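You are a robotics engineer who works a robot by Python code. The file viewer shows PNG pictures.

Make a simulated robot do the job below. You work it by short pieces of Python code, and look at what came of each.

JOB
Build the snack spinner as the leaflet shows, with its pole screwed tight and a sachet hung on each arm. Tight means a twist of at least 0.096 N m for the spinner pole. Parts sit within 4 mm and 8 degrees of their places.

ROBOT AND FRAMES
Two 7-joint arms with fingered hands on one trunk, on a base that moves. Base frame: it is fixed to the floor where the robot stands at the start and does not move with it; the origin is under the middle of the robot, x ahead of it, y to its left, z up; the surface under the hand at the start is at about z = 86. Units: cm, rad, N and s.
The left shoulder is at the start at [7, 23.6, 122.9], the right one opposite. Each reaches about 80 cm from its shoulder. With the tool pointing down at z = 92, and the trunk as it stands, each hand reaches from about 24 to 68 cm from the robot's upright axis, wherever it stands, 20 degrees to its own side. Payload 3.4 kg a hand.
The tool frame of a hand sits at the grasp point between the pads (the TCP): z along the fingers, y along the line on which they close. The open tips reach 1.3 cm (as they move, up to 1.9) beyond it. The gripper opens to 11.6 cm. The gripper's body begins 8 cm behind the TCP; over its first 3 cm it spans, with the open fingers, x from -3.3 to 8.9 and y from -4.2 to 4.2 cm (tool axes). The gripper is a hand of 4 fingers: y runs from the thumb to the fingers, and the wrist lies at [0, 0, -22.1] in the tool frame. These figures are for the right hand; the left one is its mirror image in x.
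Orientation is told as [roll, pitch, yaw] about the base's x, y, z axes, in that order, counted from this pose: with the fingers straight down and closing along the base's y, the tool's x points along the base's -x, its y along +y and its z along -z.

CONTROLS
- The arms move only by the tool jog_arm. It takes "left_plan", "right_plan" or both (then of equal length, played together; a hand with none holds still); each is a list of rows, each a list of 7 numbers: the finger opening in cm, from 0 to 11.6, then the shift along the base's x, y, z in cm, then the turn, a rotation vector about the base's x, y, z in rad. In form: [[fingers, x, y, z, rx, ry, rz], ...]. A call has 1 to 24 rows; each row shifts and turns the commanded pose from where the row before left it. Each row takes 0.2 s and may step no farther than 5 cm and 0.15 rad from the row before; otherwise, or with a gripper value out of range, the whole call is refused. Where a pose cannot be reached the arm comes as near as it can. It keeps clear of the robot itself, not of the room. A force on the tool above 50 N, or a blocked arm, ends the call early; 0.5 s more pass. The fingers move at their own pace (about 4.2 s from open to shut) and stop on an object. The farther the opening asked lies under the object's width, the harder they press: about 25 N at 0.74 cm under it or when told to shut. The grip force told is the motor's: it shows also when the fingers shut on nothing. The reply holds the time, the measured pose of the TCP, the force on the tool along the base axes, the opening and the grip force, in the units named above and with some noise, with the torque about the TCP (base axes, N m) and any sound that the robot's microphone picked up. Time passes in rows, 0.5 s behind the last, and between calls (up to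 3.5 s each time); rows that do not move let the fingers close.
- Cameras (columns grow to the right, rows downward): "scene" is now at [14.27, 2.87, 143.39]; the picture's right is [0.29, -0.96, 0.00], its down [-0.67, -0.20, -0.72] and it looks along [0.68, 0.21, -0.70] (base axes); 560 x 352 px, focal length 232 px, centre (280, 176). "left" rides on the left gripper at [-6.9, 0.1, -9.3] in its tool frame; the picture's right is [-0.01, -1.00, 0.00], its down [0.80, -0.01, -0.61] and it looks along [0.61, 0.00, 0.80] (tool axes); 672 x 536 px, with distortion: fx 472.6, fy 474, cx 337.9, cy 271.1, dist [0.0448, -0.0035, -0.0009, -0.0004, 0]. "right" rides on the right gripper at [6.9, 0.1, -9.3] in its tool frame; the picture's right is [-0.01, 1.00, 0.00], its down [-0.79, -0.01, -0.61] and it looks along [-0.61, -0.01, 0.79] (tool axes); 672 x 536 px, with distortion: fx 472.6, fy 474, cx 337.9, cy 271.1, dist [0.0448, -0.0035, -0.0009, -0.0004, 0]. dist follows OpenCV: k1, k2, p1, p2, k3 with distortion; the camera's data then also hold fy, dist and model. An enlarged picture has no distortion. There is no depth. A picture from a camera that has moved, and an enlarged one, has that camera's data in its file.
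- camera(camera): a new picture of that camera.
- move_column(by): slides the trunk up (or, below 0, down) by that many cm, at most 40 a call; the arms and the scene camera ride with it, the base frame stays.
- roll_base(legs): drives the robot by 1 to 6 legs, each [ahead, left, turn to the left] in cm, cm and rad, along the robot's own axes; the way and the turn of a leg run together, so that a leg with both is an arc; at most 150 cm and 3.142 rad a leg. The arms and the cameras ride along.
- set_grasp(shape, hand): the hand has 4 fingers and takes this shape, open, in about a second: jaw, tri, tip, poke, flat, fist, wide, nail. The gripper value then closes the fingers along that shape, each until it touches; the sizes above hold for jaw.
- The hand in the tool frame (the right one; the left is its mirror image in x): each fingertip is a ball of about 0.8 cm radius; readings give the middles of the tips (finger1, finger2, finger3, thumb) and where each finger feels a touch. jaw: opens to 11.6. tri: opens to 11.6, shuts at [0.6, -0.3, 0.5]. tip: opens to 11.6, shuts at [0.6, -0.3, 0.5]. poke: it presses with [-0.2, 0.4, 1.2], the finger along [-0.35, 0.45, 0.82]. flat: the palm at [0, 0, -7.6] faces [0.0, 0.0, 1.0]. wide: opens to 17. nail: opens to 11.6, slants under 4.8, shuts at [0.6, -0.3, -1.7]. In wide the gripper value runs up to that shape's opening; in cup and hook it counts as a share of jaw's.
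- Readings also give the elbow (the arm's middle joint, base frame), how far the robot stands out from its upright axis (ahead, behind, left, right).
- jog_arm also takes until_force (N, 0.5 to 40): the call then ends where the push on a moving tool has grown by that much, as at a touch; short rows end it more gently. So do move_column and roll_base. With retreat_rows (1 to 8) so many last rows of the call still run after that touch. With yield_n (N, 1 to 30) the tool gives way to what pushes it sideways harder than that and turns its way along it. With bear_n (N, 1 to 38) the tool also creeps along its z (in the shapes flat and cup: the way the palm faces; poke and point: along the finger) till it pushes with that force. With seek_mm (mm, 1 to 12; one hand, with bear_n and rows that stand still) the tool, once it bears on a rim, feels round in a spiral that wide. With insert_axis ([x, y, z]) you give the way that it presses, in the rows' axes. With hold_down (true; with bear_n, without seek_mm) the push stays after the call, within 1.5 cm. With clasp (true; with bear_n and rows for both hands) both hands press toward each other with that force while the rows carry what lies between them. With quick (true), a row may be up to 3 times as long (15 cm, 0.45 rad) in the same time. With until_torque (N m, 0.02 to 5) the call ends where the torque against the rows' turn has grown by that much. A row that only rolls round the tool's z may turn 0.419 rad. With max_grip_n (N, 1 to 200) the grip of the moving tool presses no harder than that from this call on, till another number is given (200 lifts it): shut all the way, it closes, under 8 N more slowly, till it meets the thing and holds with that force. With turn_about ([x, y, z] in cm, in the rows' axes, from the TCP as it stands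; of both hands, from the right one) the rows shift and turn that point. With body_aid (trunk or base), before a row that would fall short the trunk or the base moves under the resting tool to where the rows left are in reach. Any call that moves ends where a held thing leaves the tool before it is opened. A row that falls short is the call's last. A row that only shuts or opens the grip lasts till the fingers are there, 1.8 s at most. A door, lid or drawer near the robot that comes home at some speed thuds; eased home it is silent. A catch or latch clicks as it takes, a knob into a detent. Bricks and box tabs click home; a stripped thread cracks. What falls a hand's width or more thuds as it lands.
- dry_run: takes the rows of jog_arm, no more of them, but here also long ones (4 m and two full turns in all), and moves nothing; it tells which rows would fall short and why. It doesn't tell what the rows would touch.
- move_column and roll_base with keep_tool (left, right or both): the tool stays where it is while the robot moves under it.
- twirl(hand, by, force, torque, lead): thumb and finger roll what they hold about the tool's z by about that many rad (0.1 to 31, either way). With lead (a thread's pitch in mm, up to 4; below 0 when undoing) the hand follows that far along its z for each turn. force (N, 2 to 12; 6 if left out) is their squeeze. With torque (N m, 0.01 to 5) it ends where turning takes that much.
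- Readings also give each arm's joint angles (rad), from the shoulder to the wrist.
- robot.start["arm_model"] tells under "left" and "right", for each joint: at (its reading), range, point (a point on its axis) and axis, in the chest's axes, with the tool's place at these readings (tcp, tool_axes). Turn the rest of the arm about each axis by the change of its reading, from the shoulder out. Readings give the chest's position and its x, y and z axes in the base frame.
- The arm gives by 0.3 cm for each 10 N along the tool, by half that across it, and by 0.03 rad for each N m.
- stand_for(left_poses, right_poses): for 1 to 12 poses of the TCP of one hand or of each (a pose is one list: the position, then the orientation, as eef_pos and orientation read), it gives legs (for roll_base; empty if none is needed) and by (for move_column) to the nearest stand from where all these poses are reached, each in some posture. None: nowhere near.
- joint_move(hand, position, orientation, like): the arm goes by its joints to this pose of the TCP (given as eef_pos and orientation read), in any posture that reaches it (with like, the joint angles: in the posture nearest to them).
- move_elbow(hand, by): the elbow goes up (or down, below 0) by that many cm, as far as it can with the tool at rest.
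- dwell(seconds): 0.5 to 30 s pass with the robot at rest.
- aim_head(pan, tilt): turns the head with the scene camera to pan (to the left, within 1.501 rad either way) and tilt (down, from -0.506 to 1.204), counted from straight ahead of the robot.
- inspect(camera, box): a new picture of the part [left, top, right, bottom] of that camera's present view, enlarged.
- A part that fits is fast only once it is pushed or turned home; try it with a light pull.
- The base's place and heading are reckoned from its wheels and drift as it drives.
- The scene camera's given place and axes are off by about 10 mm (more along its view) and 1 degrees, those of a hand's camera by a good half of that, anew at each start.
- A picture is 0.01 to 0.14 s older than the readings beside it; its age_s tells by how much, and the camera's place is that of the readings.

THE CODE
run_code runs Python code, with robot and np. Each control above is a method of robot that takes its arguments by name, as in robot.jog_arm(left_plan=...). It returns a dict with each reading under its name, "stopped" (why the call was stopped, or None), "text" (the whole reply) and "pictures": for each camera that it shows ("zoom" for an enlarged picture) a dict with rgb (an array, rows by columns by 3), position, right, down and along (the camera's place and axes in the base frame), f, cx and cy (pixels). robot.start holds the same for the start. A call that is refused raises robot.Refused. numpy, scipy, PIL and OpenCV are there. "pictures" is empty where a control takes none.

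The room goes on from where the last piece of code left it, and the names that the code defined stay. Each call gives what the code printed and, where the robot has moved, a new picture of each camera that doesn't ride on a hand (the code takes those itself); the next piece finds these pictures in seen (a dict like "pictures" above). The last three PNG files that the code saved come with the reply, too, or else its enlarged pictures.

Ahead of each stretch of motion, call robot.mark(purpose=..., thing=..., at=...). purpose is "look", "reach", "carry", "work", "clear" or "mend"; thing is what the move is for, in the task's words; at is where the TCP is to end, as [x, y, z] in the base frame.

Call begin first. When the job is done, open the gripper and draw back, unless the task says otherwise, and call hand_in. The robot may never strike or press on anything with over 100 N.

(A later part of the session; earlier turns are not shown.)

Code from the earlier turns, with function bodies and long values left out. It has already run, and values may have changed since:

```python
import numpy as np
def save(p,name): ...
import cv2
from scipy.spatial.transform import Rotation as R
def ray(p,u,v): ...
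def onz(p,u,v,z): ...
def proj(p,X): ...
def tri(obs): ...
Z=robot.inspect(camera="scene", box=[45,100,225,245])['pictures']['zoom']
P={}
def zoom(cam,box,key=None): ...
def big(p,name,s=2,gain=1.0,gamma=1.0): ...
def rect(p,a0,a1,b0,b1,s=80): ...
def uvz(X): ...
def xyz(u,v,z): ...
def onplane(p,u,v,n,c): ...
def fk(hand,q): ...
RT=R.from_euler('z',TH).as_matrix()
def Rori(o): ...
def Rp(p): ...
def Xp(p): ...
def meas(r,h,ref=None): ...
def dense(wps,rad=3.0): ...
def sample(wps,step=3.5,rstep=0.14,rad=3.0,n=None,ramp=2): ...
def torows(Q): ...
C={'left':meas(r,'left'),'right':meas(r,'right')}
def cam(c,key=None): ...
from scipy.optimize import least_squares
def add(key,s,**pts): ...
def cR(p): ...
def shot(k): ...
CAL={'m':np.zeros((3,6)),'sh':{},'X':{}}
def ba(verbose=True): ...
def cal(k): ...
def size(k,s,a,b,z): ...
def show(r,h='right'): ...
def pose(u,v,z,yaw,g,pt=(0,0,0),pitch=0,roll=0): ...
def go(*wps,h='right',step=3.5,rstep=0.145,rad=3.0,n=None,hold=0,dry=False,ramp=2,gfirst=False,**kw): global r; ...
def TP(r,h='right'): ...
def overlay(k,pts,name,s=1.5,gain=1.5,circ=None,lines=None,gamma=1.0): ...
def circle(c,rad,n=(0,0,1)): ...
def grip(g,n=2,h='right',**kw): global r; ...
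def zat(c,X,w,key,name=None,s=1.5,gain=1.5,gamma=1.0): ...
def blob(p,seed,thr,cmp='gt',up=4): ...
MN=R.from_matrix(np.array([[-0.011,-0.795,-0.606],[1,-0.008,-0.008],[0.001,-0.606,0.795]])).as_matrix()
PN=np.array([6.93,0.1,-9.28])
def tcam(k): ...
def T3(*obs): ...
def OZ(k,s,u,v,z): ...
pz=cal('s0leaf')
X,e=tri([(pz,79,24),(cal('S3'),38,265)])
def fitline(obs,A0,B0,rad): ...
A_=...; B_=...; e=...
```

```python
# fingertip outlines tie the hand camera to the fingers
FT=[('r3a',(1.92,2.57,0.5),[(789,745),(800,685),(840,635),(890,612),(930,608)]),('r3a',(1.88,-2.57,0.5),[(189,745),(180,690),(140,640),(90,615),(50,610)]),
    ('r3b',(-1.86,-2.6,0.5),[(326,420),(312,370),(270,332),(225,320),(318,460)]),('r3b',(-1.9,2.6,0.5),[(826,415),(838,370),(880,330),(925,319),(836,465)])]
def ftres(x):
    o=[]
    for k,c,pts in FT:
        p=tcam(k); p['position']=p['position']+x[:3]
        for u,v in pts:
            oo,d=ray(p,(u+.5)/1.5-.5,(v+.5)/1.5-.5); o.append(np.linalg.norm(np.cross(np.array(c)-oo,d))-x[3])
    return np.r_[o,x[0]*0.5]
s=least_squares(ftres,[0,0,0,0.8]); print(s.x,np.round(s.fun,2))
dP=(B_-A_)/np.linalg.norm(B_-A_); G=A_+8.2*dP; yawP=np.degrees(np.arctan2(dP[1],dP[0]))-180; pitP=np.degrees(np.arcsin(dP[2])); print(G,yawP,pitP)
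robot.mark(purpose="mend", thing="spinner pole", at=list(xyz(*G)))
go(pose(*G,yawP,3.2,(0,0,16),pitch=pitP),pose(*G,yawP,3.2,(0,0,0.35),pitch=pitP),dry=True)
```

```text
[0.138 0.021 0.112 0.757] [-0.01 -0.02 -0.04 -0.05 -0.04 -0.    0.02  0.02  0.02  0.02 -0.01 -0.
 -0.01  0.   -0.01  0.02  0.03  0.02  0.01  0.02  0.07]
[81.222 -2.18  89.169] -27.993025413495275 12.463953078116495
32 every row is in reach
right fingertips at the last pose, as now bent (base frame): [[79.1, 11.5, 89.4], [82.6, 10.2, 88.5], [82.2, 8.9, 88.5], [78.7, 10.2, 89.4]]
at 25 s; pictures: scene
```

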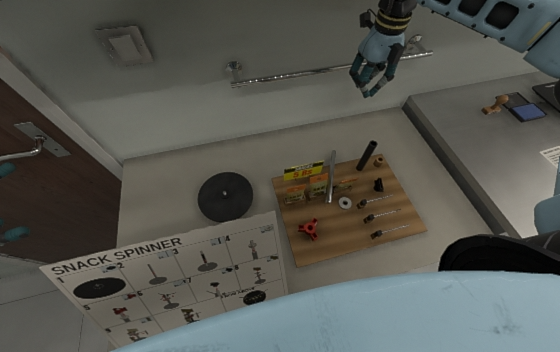

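```python
r=robot.set_grasp(shape='jaw',hand='right'); C['right'][6]=11.6
go(pose(*G,yawP,3.2,(0,0,17),pitch=pitP),pose(*G,yawP,3.2,(0,0,8),pitch=pitP),rstep=0.26,step=3,gfirst=True,quick=True,hold=1)
print(r['right_joint angles'],r['chest position'])
cam('right','R10')
overlay('R10',[xyz(*G)],'a.png',lines=[[xyz(*(A_+t*dP)) for t in np.linspace(0,24,20)]]+[circle(xyz(*(A_+t*dP)),0.8,xyz(*dP)) for t in (0,6.3,10.1,23.7)])
```

```text
t 30.7 stop None | uvz [82.71 -3.24 97.07] rpy [ -0.3  12.4 -27.7] dcmd [-0.04 -0.25  0.09] | w 3.18 gf 0.0 F [ 0.3 -0.   0.2] T [ 0.02  0.03 -0.01]
   right joints allow a turn about the tool's z of [0.698, -5.236]
[1.201, 0.73, -1.625, 1.011, -1.496, 1.33, 2.309] [27.17, 33.26, 139.09]
at 31 s; pictures: scene, a.png
```

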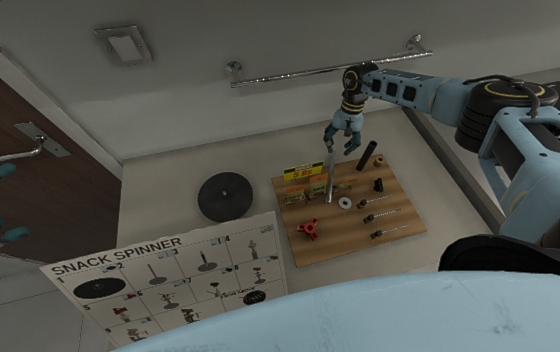

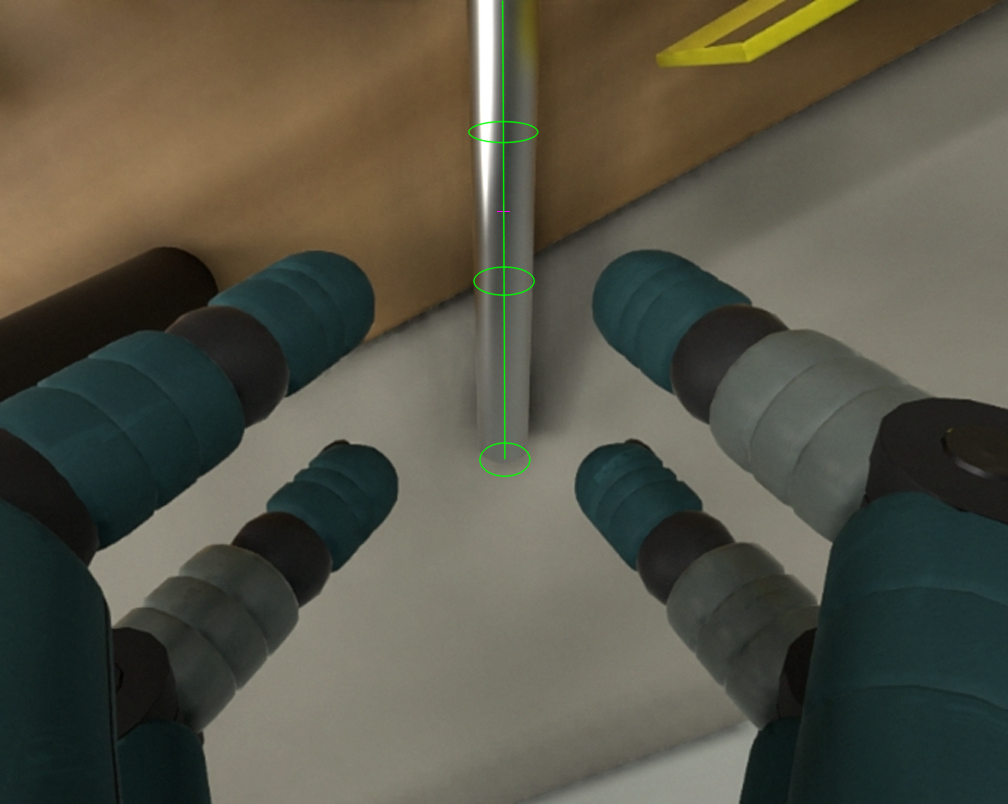

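```python
def sync(a=0.5,h='right'):
    m=meas(r,h,C[h]); C[h][:3]+=a*(m[:3]-C[h][:3])
sync(0.8); C['right'][5]+=np.radians(0.25)
G2=G+[0,0,-0.1]
go(pose(*G2,yawP,3.2,(0,0,0.38),pitch=pitP),step=2.0)
grip(0,2,max_grip_n=20)
big(cam('right','R11'),'a.png',1.5,1.3)
zat('left',G,130,'l11','b.png')
```

```text
t 32.4 stop None | uvz [81.36 -2.29 89.32] rpy [ -0.5  12.6 -28.2] dcmd [ 0.07 -0.07 -0.12] | w 3.18 gf 0.1 F [-0.3  0.4  0.3] T [0.   0.   0.01]
   right joints allow a turn about the tool's z of [0.698, -5.236]
t 34.0 stop None | uvz [81.39 -2.31 89.34] rpy [ -0.5  12.5 -28.2] dcmd [ 0.09 -0.09 -0.1 ] | w 1.2 gf 19.8 F [-0.1 -0.1  0.1] T [ 0.01 -0.05  0.04]
   left_mean force [-0.05, -0.01, 0.01]
   right_mean force [0.04, -0.43, 0.29]
   right_touch [[1.81, 0.77, 0.62], [-1.96, 0.79, 0.61], [-1.95, -0.72, 0.64], [1.85, -0.79, 0.59]]
   right joints allow a turn about the tool's z of [0.698, -5.236]
[[1.84, 1.18, 0.44], [-1.85, 1.37, 0.38], [-1.92, -1.11, 0.39], [1.92, -1.12, 0.35]]
at 34 s; pictures: scene, a.png, b.png
```

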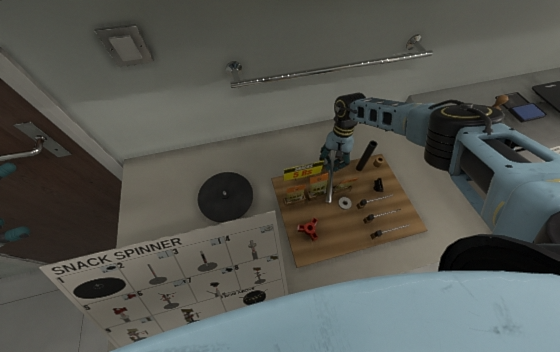

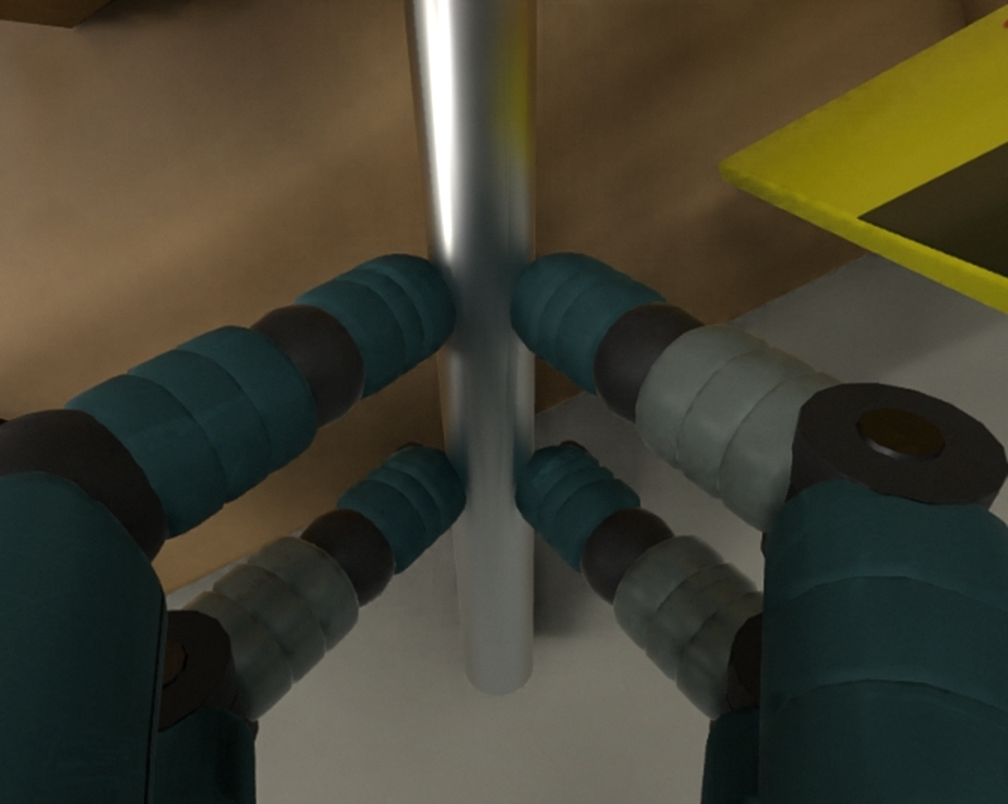

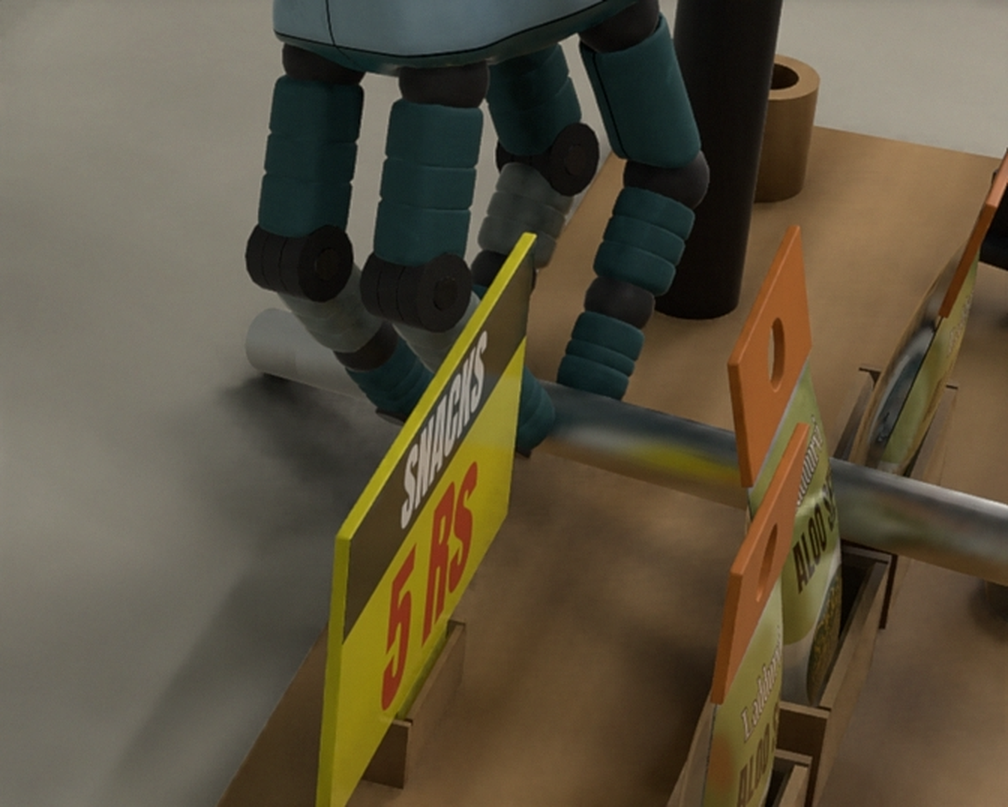

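```python
def fitline_t(obs,A0,B0,rad):
    rays=[ray(tcam(k),(u+.5)/s-.5,(v+.5)/s-.5) for k,s,u,v in obs]
    A0=np.array(A0,float);B0=np.array(B0,float); d=(B0-A0)/np.linalg.norm(B0-A0); a=np.array([0,1.,0]); b=np.cross(d,a)
    def AB(x): return A0+x[0]*a+x[1]*b,B0+x[2]*a+x[3]*b
    def res(x):
        A,B=AB(x); return [abs((A-oo)@np.cross(B-A,dd))/np.linalg.norm(np.cross(B-A,dd))-rad for oo,dd in rays]
    s=least_squares(res,np.zeros(4)); return AB(s.x),np.round(s.fun,2)
print(fitline_t([('R11',1.5,403,2),('R11',1.5,537,2),('R11',1.5,427,240),('R11',1.5,535,240),('R11',1.5,466,670),('R11',1.5,533,670),('R11',1.5,442,400),('R11',1.5,534,400)],(1.9,0,0.5),(-1.9,0,0.5),0.8))
big(zoom('right',[220,130,430,380],'r11a'),'a.png',1.5,1.8)
big(zoom('right',[260,350,410,480],'r11b'),'b.png',1.5,1.8)
zat('scene',G,93,'s11','c.png',2)
```

```text
((array([ 1.9  , -0.001,  0.804]), array([-1.9  ,  0.033,  0.799])), array([ 0.01,  0.  , -0.01, -0.  ,  0.  ,  0.  , -0.01, -0.  ]))
at 34 s; pictures: a.png, b.png, c.png
```

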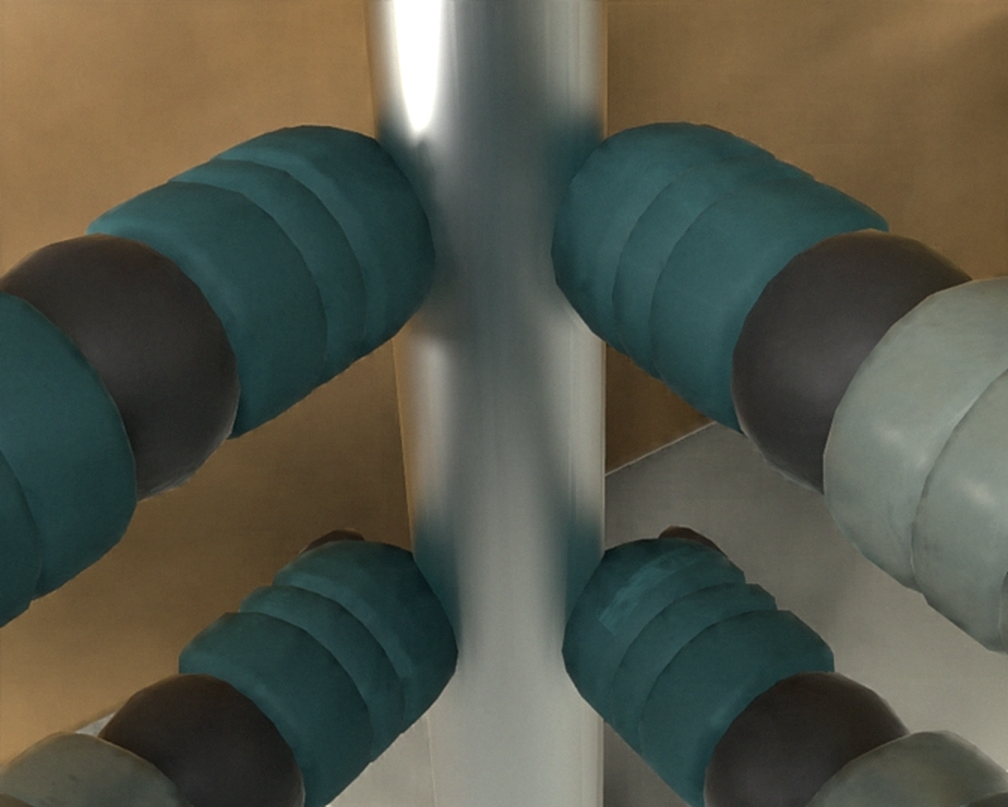

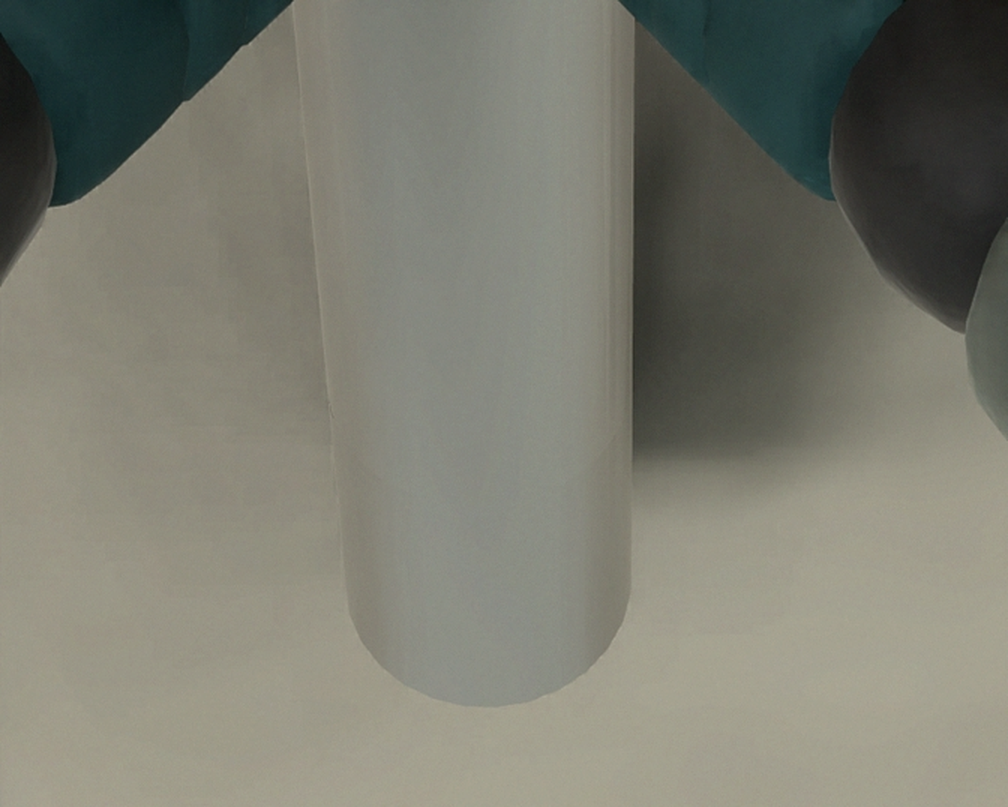

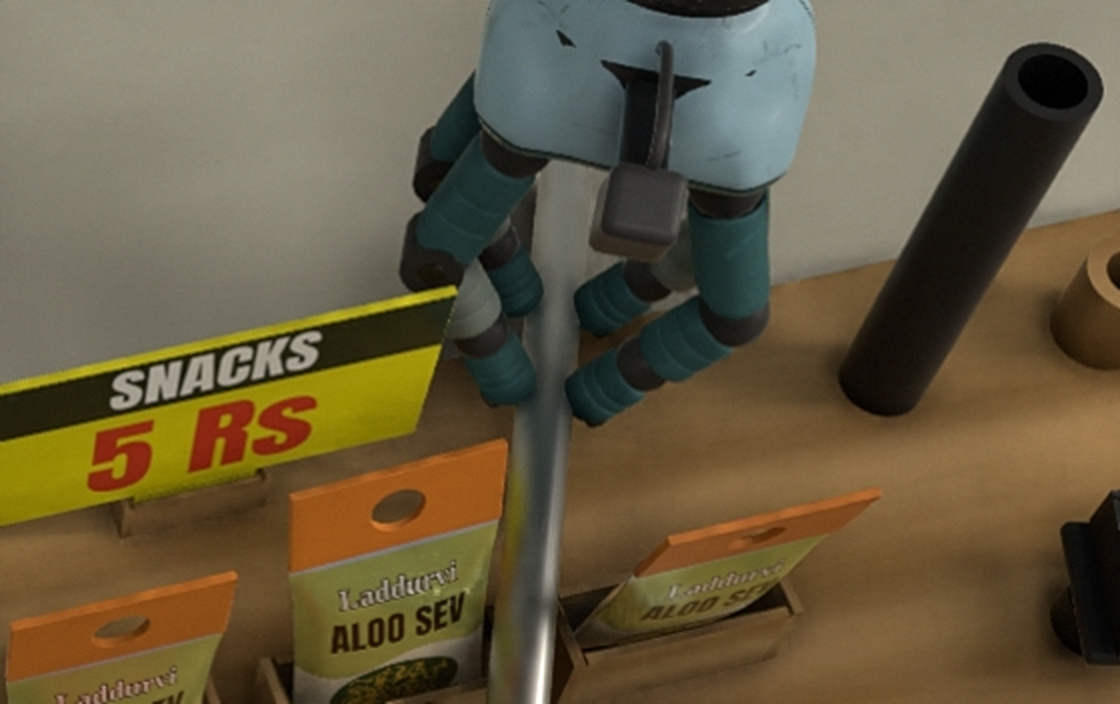

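```python
print(T3(('R10',1.5,660,62),('R11',1.5,722,170)),CAL['X']['hBR'])
grip(2.3,1)
G2=G+[0,0,-0.1]
go(pose(*G2,yawP,2.3,(0,0,-0.2),pitch=pitP),step=1.0)
grip(0,2,max_grip_n=20)
big(cam('right','R12'),'a.png',1.5,1.3)
```

```text
(array([80.068,  2.591, 88.521]), [0.03, 0.03]) [79.975  2.421 89.034]
t 35.4 stop None | uvz [81.38 -2.31 89.33] rpy [ -0.3  12.6 -28.1] dcmd [ 0.08 -0.09 -0.11] | w 2.33 gf 0.0 F [ 0.5  0.7 -0.4] T [-0.   -0.02  0.05]
   left_mean force [0.04, 0.09, 0.04]
   right_mean force [0.13, -0.39, 0.34]
   right joints allow a turn about the tool's z of [0.698, -5.236]
[[1.98, 1.93, 0.35], [-1.96, 1.92, 0.42], [-1.92, -1.94, 0.41], [1.88, -1.84, 0.43]]
t 36.4 stop None | uvz [81.32 -2.13 88.65] rpy [ -0.3  12.6 -28.1] dcmd [ 0.13  0.03 -0.22] | w 2.35 gf 0.1 F [0.  0.  0.3] T [-0.01 -0.02 -0.03]
   right joints allow a turn about the tool's z of [0.698, -5.236]
t 37.7 stop None | uvz [81.29 -2.23 88.59] rpy [ -0.4  12.5 -28.2] dcmd [ 0.11 -0.07 -0.28] | w 1.41 gf 20.7 F [-0.4 -0.2 -0.5] T [-0.01 -0.05  0.02]
   left_mean force [0.18, -0.03, 0.24]
   right_mean force [0.32, 0.08, 0.13]
   right_touch [[1.83, 0.85, 0.31], [-1.89, 0.91, 0.31], [-1.88, -0.67, 0.29], [1.93, -0.62, 0.23]]
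   right joints allow a turn about the tool's z of [0.698, -5.236]
[[1.87, 1.37, 0.31], [-1.86, 1.36, 0.43], [-1.91, -1.2, 0.37], [1.95, -1.22, 0.25]]
at 38 s; pictures: scene, a.png
```

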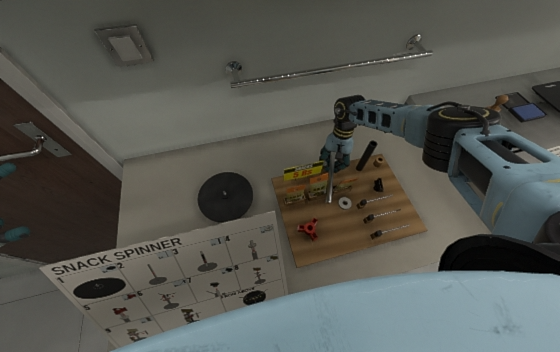

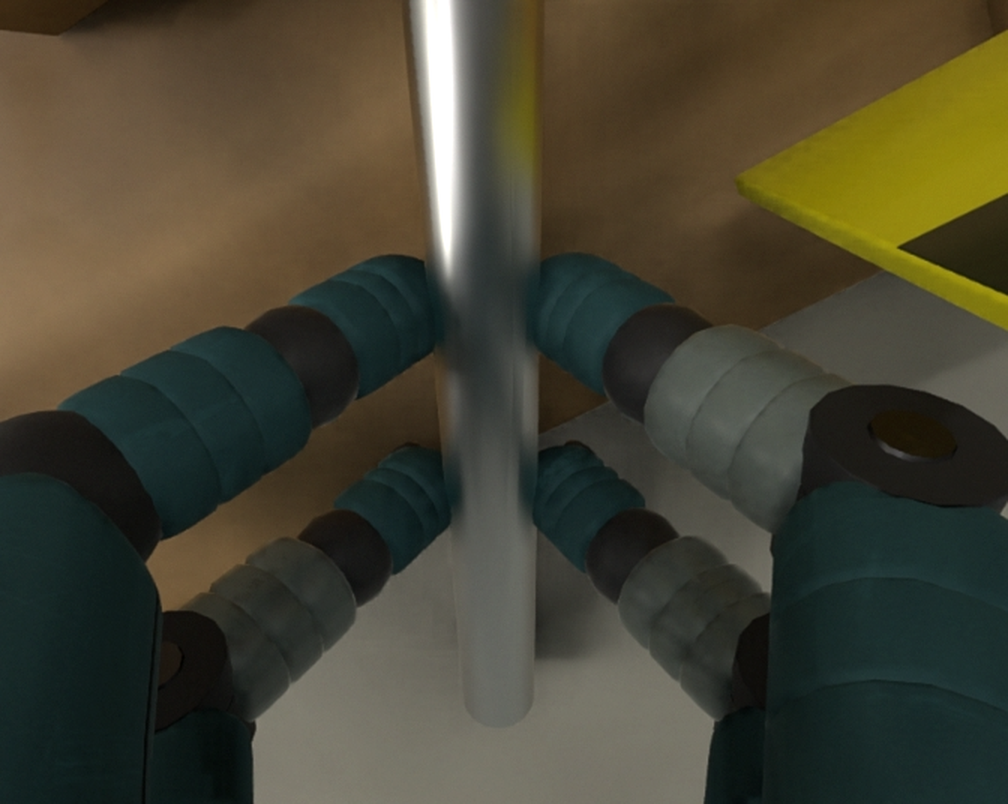

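```python
PT=(0,0.08,0.2)
p1=C['right'].copy(); p1[:3]-=uvz(Rp(p1)@np.array([0,0,8.]))
p2=p1.copy(); p2[2]+=6
go(p1,p2,step=2.0)
print(r['right_fingertips'])
def iksim(wps,h='right',r0=None,every=2,**kw):
    r0=r0 or r; Q=sample([C[h]]+list(wps),**kw); q=np.array(r0[h+'_joint angles'],float)
    cp=np.array(r0['chest position']); cM=np.array(r0['chest axes']).T; out=[]
    for i,p in enumerate(Q):
        Xt=cM.T@(Xp(p)-cp); Rt=cM.T@Rp(p)
        for it in range(12):
            def err(q):
                x,M,_=fk(h,q); return np.r_[(Xt-x)/20,R.from_matrix(Rt@M.T).as_rotvec()]
            e=err(q); J=np.array([(e-err(q+1e-5*np.eye(7)[j]))/1e-5 for j in range(7)]).T
            q=q+J.T@np.linalg.solve(J@J.T+1e-4*np.eye(6),e)
            if np.abs(e).max()<1e-4: break
        pts=fk(h,q)[2]
        if i%every==0 or i==len(Q)-1: print(i,np.round(q,2),'elb',np.round(uvz(cp+cM@pts[3])),'wr',np.round(uvz(cp+cM@pts[5])))
W1=pose(82,12,110,-90,0,PT,pitch=60); W2=pose(82,31,111,-115,0,PT,pitch=90)
iksim([W1,W2]); go(W1,W2,dry=True)
```

```text
t 40.0 stop None | uvz [ 82.77  -2.94 102.51] rpy [ -0.4  12.5 -28.1] dcmd [ 0.06  0.03 -0.17] | w 1.41 gf 20.3 F [ 0.2  0.4 -0.7] T [-0.04 -0.08 -0.02]
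   right_touch [[1.89, 0.89, 0.27], [-1.86, 0.98, 0.28], [-1.93, -0.75, 0.32], [1.85, -0.72, 0.31]]
   right joints allow a turn about the tool's z of [0.524, -5.236]
[[1.87, 1.37, 0.31], [-1.86, 1.36, 0.43], [-1.91, -1.2, 0.37], [1.95, -1.22, 0.25]]
0 [ 1.28  0.81 -1.59  1.16 -1.5   1.43  2.39] elb [ 59. -13. 133.] wr [ 87.  -5. 124.]
2 [ 1.28  0.77 -1.57  1.08 -1.43  1.49  2.45] elb [ 59. -12. 133.] wr [ 88.  -5. 125.]
4 [ 1.27  0.71 -1.52  0.98 -1.28  1.55  2.59] elb [ 60. -11. 132.] wr [ 89.  -6. 125.]
6 [ 1.23  0.72 -1.45  0.96 -1.14  1.56  2.75] elb [ 60. -11. 132.] wr [ 89.  -7. 124.]
8 [ 1.16  0.79 -1.38  1.06 -0.99  1.46  2.92] elb [ 58. -13. 131.] wr [ 87.  -8. 123.]
10 [ 1.06  0.89 -1.31  1.23 -0.85  1.28  3.05] elb [ 56. -15. 130.] wr [ 85.  -8. 122.]
12 [ 0.92  0.96 -1.25  1.43 -0.71  1.    3.11] elb [ 54. -16. 129.] wr [ 81.  -5. 120.]
14 [ 0.76  0.9  -1.18  1.56 -0.59  0.7   3.04] elb [ 53. -15. 126.] wr [ 77.   0. 116.]
16 [ 0.55  0.74 -1.05  1.61 -0.48  0.46  2.84] elb [ 51. -12. 121.] wr [ 74.   7. 113.]
18 [ 0.43  0.6  -0.96  1.6  -0.46  0.39  2.7 ] elb [ 50.  -9. 118.] wr [ 72.  11. 111.]
17 every row is in reach
right fingertips at the last pose, as now bent (base frame): [[77.6, 43.1, 112.7], [77.6, 43.1, 108.9], [75.2, 43.8, 108.9], [75.1, 43.7, 112.7]]
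at 40 s; pictures: scene
```

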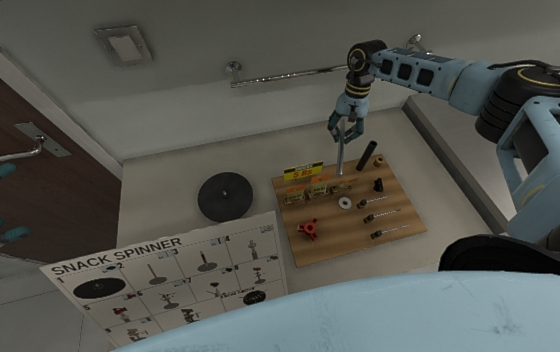

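```python
def boxpts(u0,u1,v0,v1,z0,z1,d=0.7):
    g=np.meshgrid(*[np.linspace(a,b,max(2,int((b-a)/d)+2)) for a,b in ((u0,u1),(v0,v1),(z0,z1))]); return np.stack([x.ravel() for x in g],1)
t_,v_=np.meshgrid(np.linspace(0,1,40),np.linspace(22.6,64.5,43))
OB={'leaf':np.c_[46.5+14.5*t_.ravel(),v_.ravel(),86.8+26.9*t_.ravel()],'plate':boxpts(47,65.3,22.7,66,86.5,86.9,2),
    's1':boxpts(70.6,73.8,-5.5,1.3,87,98.3),'s2':boxpts(71.5,74.6,2.5,9.4,87,97.9),'s3':boxpts(71.5,73.8,10.3,17.3,87,97.7),'hdr':boxpts(79.6,80.4,2.4,15.4,87,95.8),
    'hub':boxpts(58.5,66.3,8.2,16,87,89.9),'tube':boxpts(77.8,80.3,-13.2,-10.7,87,101.1),'clip':boxpts(68.5,74,-16.5,-12,87,91.5),'arms':boxpts(55,66.5,-16,-5,89,91.3,1.2),
    'shelf':boxpts(73,100,-40,75,151.3,151.4,1.5),'rail':boxpts(98,101,-22,32,110,114,1.5)}
from scipy.spatial import cKDTree
KD={k:cKDTree(v) for k,v in OB.items()}
def handballs(g,h='right'):
    s=1 if h=='right' else -1; y=g/2+0.8; B=[]
    for x in (1.9,-1.9):
        for sy in (1,-1):
            ky=3.4+0.3*y
            B+=[(x,sy*y,0.5,0.9),(x,sy*(y+ky)/2,-1.5,1.1),(x,sy*ky,-3.6,1.4),(x,sy*(ky+3)/2,-6,1.3)]
    B+=[(x,yy,z,2.2) for x in (-1.3,1.3) for yy in (-2.2,0,2.2) for z in (-9.6,-12)]+[(0,0,-15,4),(0,0,-18,4.3),(0,0,-22.1,5.5)]
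    B+=[(s*7.3,0,-10.3,1.9),(s*5,0,-10.8,1.2),(-s*4.2,0,-11,1.7),(-s*4.2,0,-13.5,1.7)]
    return np.array(B)
def clear(p,elbow=None,h='right',g=None,obs=None):
    B=handballs(p[6] if g is None else g,h); X=(RT.T@Rp(p)@B[:,:3].T).T+p[:3]; rad=B[:,3]
    if elbow is not None:
        w=p[:3]+RT.T@Rp(p)@np.array([0,0,-22.1]); X=np.vstack([X,np.linspace(w,elbow,12)]); rad=np.r_[rad,np.linspace(5,7,12)]
    return {k:round(float((KD[k].query(X)[0]-rad).min()),1) for k in (obs or KD)}
def pathclear(wps,h='right',g=None,lim=8,**kw):
    Q=sample([C[h]]+list(wps),**{**dict(step=1.0,rstep=0.05),**kw}); cs=[clear(p,h=h,g=g) for p in Q]
    print({k:(min(c[k] for c in cs),int(np.argmin([c[k] for c in cs]))) for k in cs[0] if min(c[k] for c in cs)<lim},len(Q))
W1=pose(81,8,110,-65,0,PT,pitch=62); W2=pose(82,30,109,-118,0,PT,pitch=90); W3=pose(80.22,34.76,103,-130,0,PT,pitch=90); W4=pose(80.22,34.76,99.5,-132,0,PT,pitch=90)
pathclear([W1,W2,W3,W4],g=1.5); iksim([W1,W2,W3,W4]); go(W1,W2,W3,W4,dry=True)
for az in (30,35,40,45,50,55): print(az,clear(pose(80.22,34.76,96.3,az-180,3,PT,pitch=90),elbow=np.array([53,-3,116])))
```

```text
{'leaf': (5.4, 53), 'plate': (7.9, 57), 's1': (6.9, 0), 's2': (4.3, 48), 's3': (1.1, 56), 'hdr': (6.7, 0), 'hub': (4.4, 57), 'tube': (4.8, 0), 'rail': (5.4, 19)} 58
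0 [ 1.28  0.81 -1.59  1.16 -1.5   1.43  2.39] elb [ 59. -13. 133.] wr [ 87.  -5. 124.]
2 [ 1.28  0.75 -1.57  1.05 -1.41  1.52  2.41] elb [ 60. -12. 133.] wr [ 88.  -5. 125.]
4 [ 1.27  0.65 -1.51  0.83 -1.24  1.66  2.45] elb [ 61.  -9. 132.] wr [ 91.  -7. 124.]
6 [ 1.23  0.59 -1.44  0.68 -1.08  1.76  2.53] elb [ 62.  -8. 131.] wr [ 91.  -8. 123.]
8 [ 1.17  0.61 -1.35  0.68 -0.91  1.77  2.66] elb [ 61.  -8. 130.] wr [ 90.  -9. 122.]
10 [ 1.03  0.71 -1.26  0.91 -0.74  1.58  2.83] elb [ 58. -11. 128.] wr [ 87.  -9. 119.]
12 [ 0.87  0.8  -1.18  1.2  -0.62  1.22  2.93] elb [ 55. -13. 126.] wr [ 83.  -5. 116.]
14 [ 0.68  0.8  -1.11  1.43 -0.52  0.83  2.9 ] elb [ 53. -13. 124.] wr [ 78.   0. 113.]
16 [ 0.46  0.69 -1.    1.56 -0.43  0.49  2.72] elb [ 50. -11. 120.] wr [ 73.   7. 110.]
18 [ 0.19  0.42 -0.83  1.53 -0.44  0.3   2.42] elb [ 46.  -4. 114.] wr [ 68.  14. 106.]
20 [ 0.05  0.18 -0.68  1.35 -0.47  0.36  2.19] elb [ 42.   2. 112.] wr [ 65.  18. 101.]
21 [ 0.04  0.15 -0.66  1.3  -0.47  0.4   2.16] elb [ 42.   3. 112.] wr [65. 18. 99.]
20 every row is in reach
right fingertips at the last pose, as now bent (base frame): [[75.1, 46.2, 101.3], [75.2, 46.2, 97.5], [73.0, 47.6, 97.5], [73.0, 47.5, 101.3]]
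30 {'leaf': 1.1, 'plate': 4.0, 's1': 12.2, 's2': 9.5, 's3': 6.7, 'hdr': 12.1, 'hub': 4.5, 'tube': 22.2, 'clip': 22.0, 'arms': 14.8, 'shelf': 33.6, 'rail': 19.3}
35 {'leaf': 2.5, 'plate': 3.9, 's1': 11.4, 's2': 8.3, 's3': 5.1, 'hdr': 11.2, 'hub': 3.3, 'tube': 21.9, 'clip': 21.6, 'arms': 14.5, 'shelf': 33.6, 'rail': 19.2}
40 {'leaf': 4.0, 'plate': 4.2, 's1': 10.4, 's2': 7.1, 's3': 3.5, 'hdr': 10.1, 'hub': 2.3, 'tube': 21.4, 'clip': 21.1, 'arms': 14.1, 'shelf': 33.6, 'rail': 19.1}
45 {'leaf': 5.4, 'plate': 4.6, 's1': 9.4, 's2': 5.6, 's3': 1.8, 'hdr': 9.1, 'hub': 1.6, 'tube': 20.8, 'clip': 20.5, 'arms': 13.7, 'shelf': 33.6, 'rail': 19.0}
50 {'leaf': 6.9, 'plate': 5.1, 's1': 8.2, 's2': 4.1, 's3': 0.2, 'hdr': 8.1, 'hub': 1.1, 'tube': 20.1, 'clip': 19.9, 'arms': 13.4, 'shelf': 33.6, 'rail': 19.0}
55 {'leaf': 8.3, 'plate': 5.9, 's1': 7.1, 's2': 2.5, 's3': -1.4, 'hdr': 6.6, 'hub': 1.0, 'tube': 19.3, 'clip': 19.2, 'arms': 12.9, 'shelf': 33.6, 'rail': 18.9}
at 40 s; pictures: scene
```

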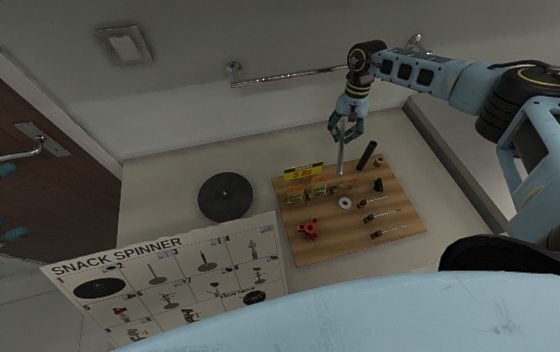

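```python
robot.mark(purpose="carry", thing="spinner pole", at=list(xyz(80.2,34.8,97)))
W1=pose(80,10,110,-65,0,PT,pitch=62); W2=pose(82,31,109,-120,0,PT,pitch=90); W3=pose(80.22,34.76,104,-132,0,PT,pitch=90)
go(W1,W2,W3,step=2.5,rstep=0.12,rad=6,ramp=3)
print(r['right_joint angles'],uvz(np.array(r['right_elbow'])),r['chest position'])
big(cam('right','R13'),'a.png',1.5,1.3); big(cam('left','L13'),'b.png',1.5,1.3)
```

```text
t 45.4 stop None | uvz [ 80.19  34.72 103.81] rpy [ -76.1   89.7 -207.9] dcmd [ 0.16  0.05 -0.19] | w 1.41 gf 20.8 F [-0.1  0.2 -0.5] T [0.   0.   0.01]
   right_touch [[1.89, 0.84, 0.34], [-1.88, 0.85, 0.34], [-1.78, -0.75, 0.26], [1.86, -0.74, 0.33]]
   right joints allow a turn about the tool's z of [1.92, -5.236]
[0.052, 0.248, -0.719, 1.504, -0.475, 0.243, 2.262] [ 42.265   0.056 112.17 ] [26.97, 33.37, 139.04]
at 45 s; pictures: scene, a.png, b.png
```

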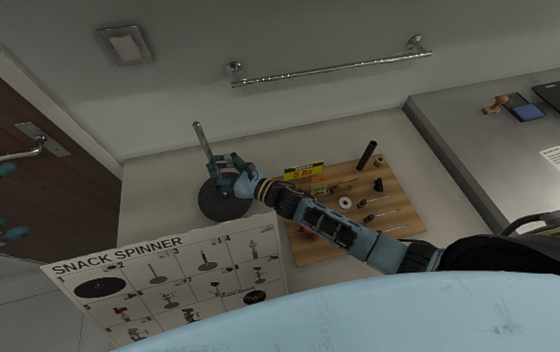

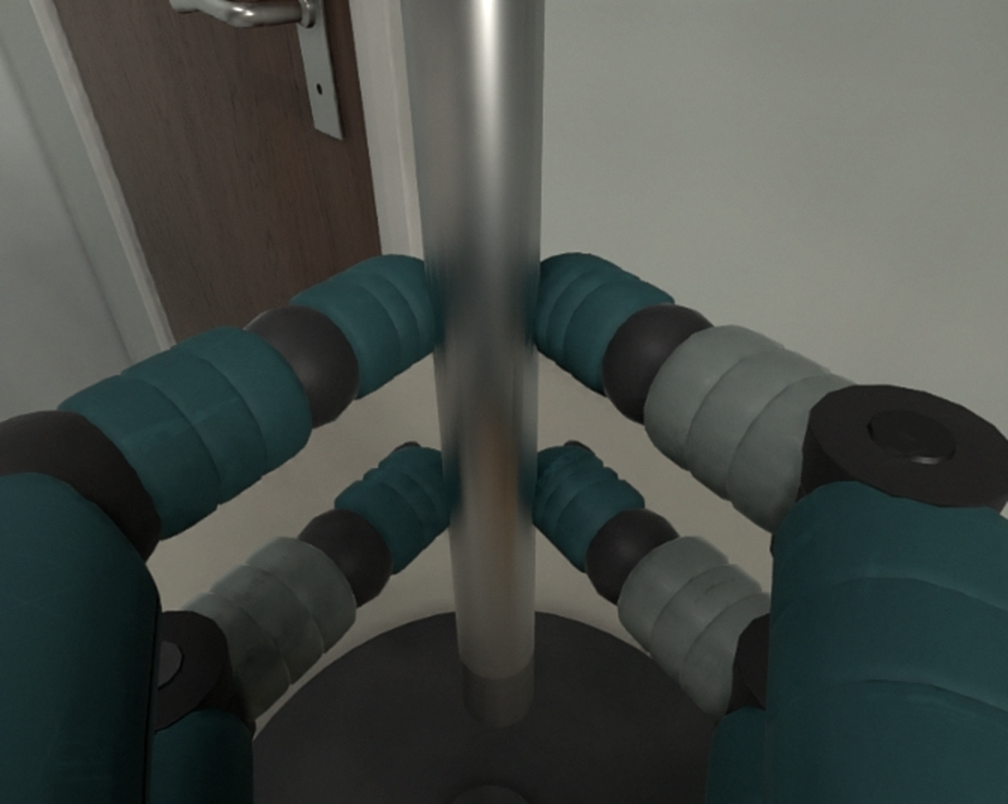

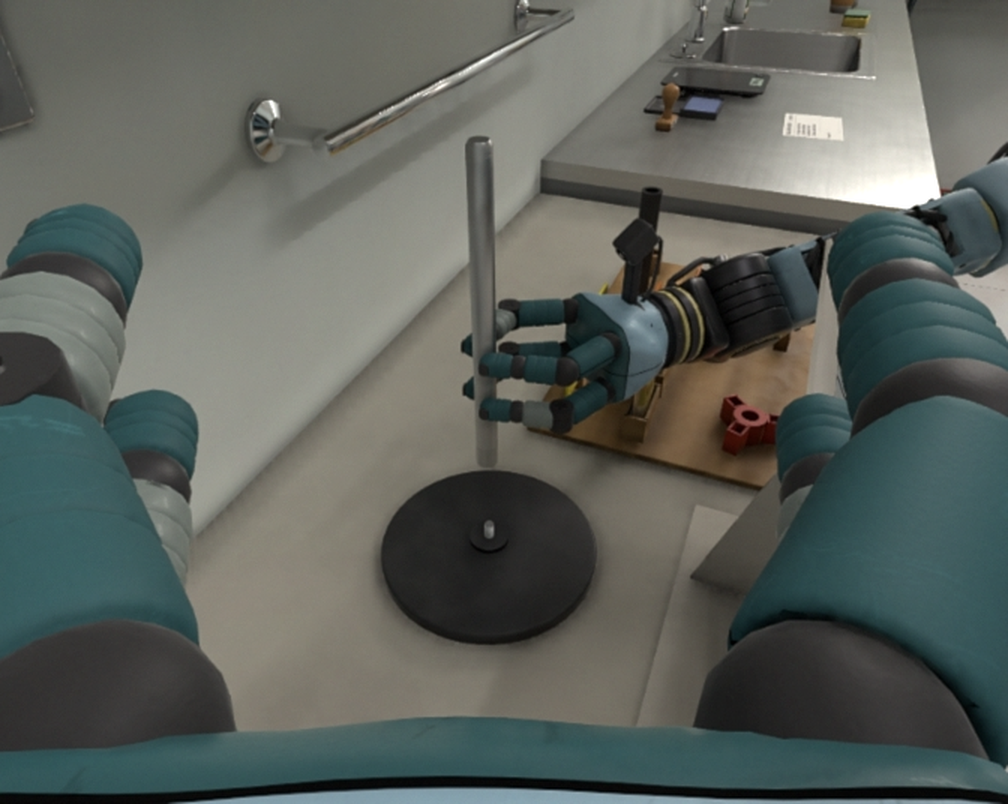

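```python
go(pose(80.15,34.76,99.0,-137,0,PT,pitch=90),step=1.6)
print(uvz(np.array(r['right_elbow'])))
zat('left',(80.22,34.76,90.5),112,'l14','a.png',gain=1.8)
zat('scene',(80.22,34.76,91),93,'s14','b.png',2,gain=1.8)
zat('right',(80.22,34.76,90.5),130,'r14','c.png',1.5,gain=2.2)
```

```text
t 47.1 stop None | uvz [80.02 34.98 98.8 ] rpy [-164.9   90.  -301.8] dcmd [ 0.07  0.29 -0.2 ] | w 1.41 gf 20.7 F [ 0.1  0.2 -0.8] T [0.02 0.04 0.02]
   right_touch [[1.91, 0.82, 0.27], [-1.88, 0.85, 0.26], [-1.93, -0.64, 0.23], [1.93, -0.69, 0.24]]
   right joints allow a turn about the tool's z of [1.92, -1.92]
[ 40.366   4.806 111.69 ]
at 47 s; pictures: scene, a.png, b.png, c.png
```

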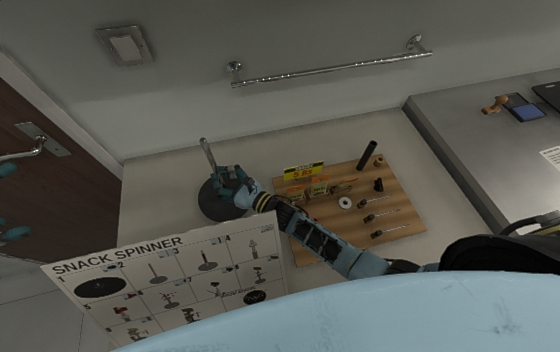

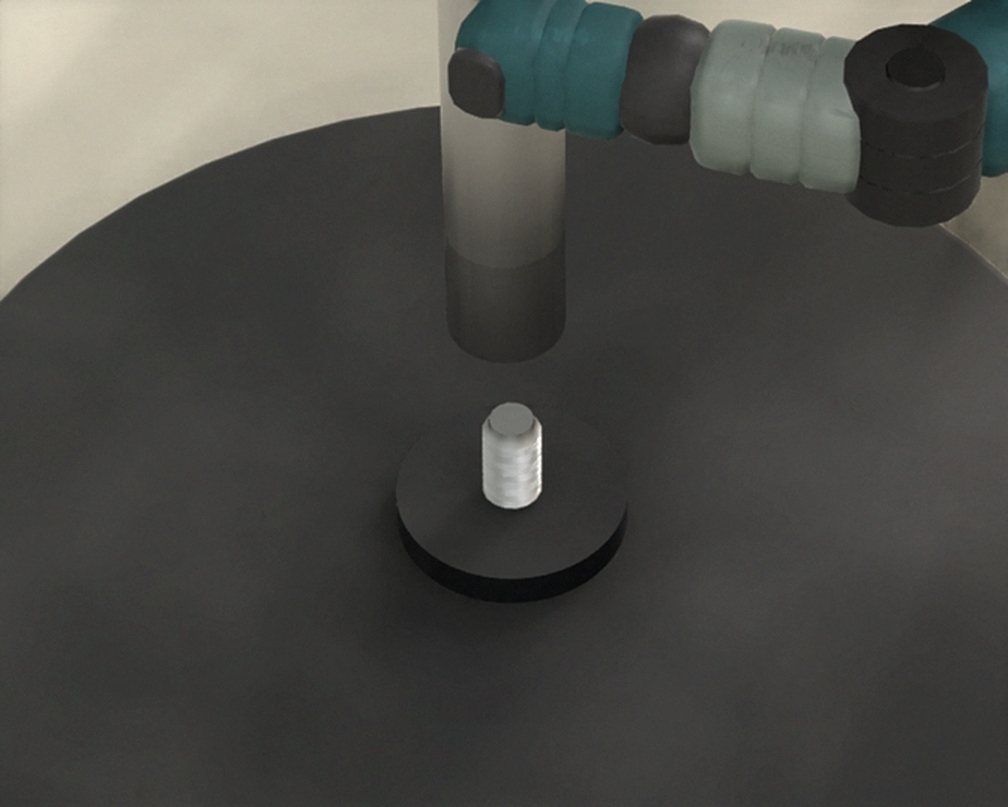

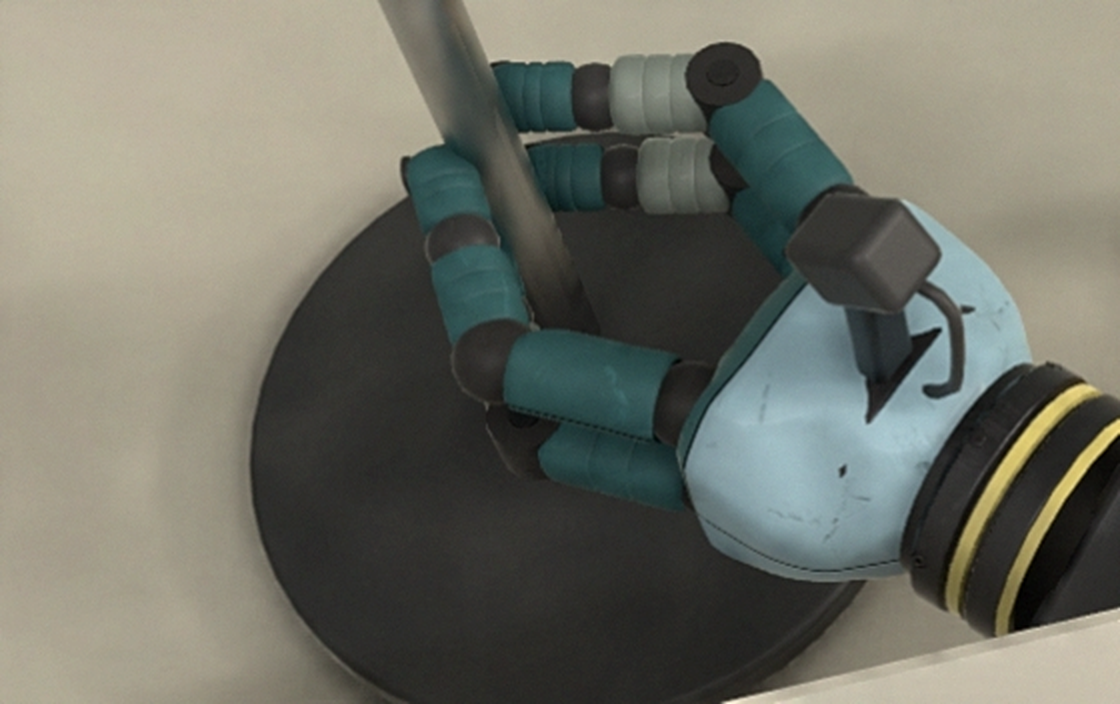

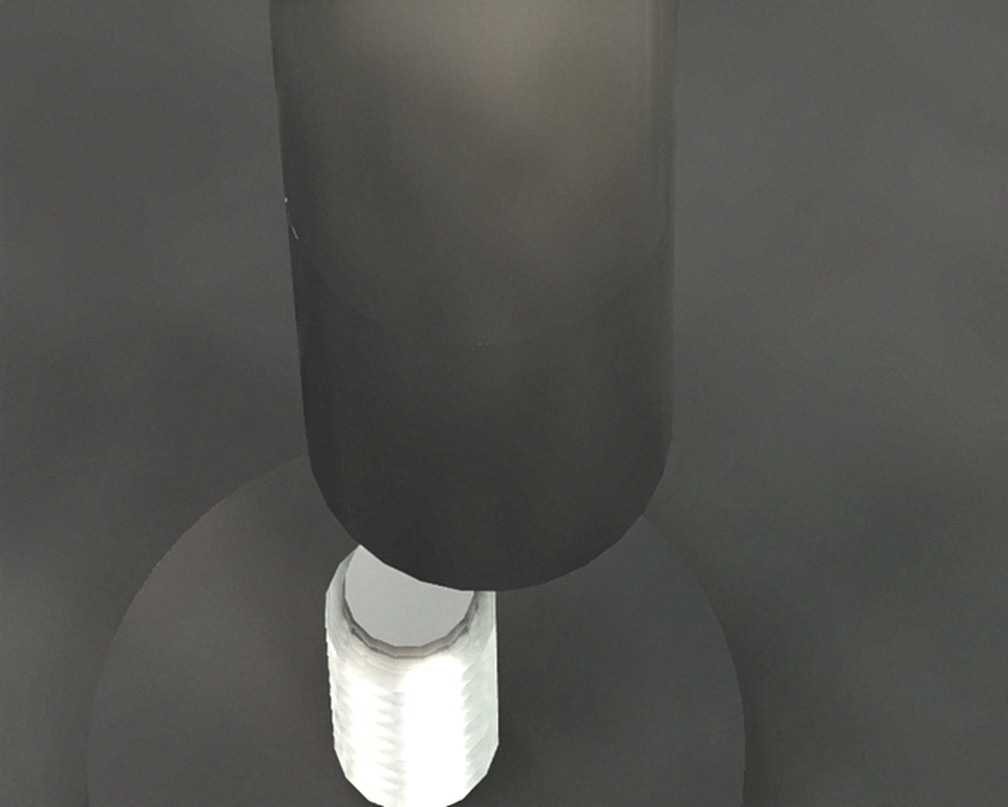

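```python
def V2(*obs):
    A=[];b=[]
    for k,s,u,v in obs:
        o,d=ray(cal(k),(u+.5)/s-.5,(v+.5)/s-.5); o=uvz(o);d=uvz(d); n=np.array([-d[1],d[0]]);n/=np.linalg.norm(n); A.append(n);b.append(n@o[:2])
    return np.linalg.lstsq(np.array(A),np.array(b),rcond=None)[0]
of=(('l14',1.5,506.5,315),('r14',1.5,489,430)); os_=(('l14',1.5,511.5,419),('r14',1.5,409,592))
print(T3(*of),T3(*os_),V2(*of),V2(*os_),V2(*os_)-V2(*of))
zat('left',(80.2,34.6,114.5),112,'l14t','a.png',1); zat('scene',(80.2,34.6,114.5),93,'s14t','b.png',1)
```

```text
(array([80.064, 34.328, 91.563]), [0.39, 0.39]) (array([79.865, 34.693, 90.047]), [0.36, 0.36]) [80.198 34.832] [79.983 35.187] [-0.215  0.355]
at 47 s; pictures: a.png, b.png
```

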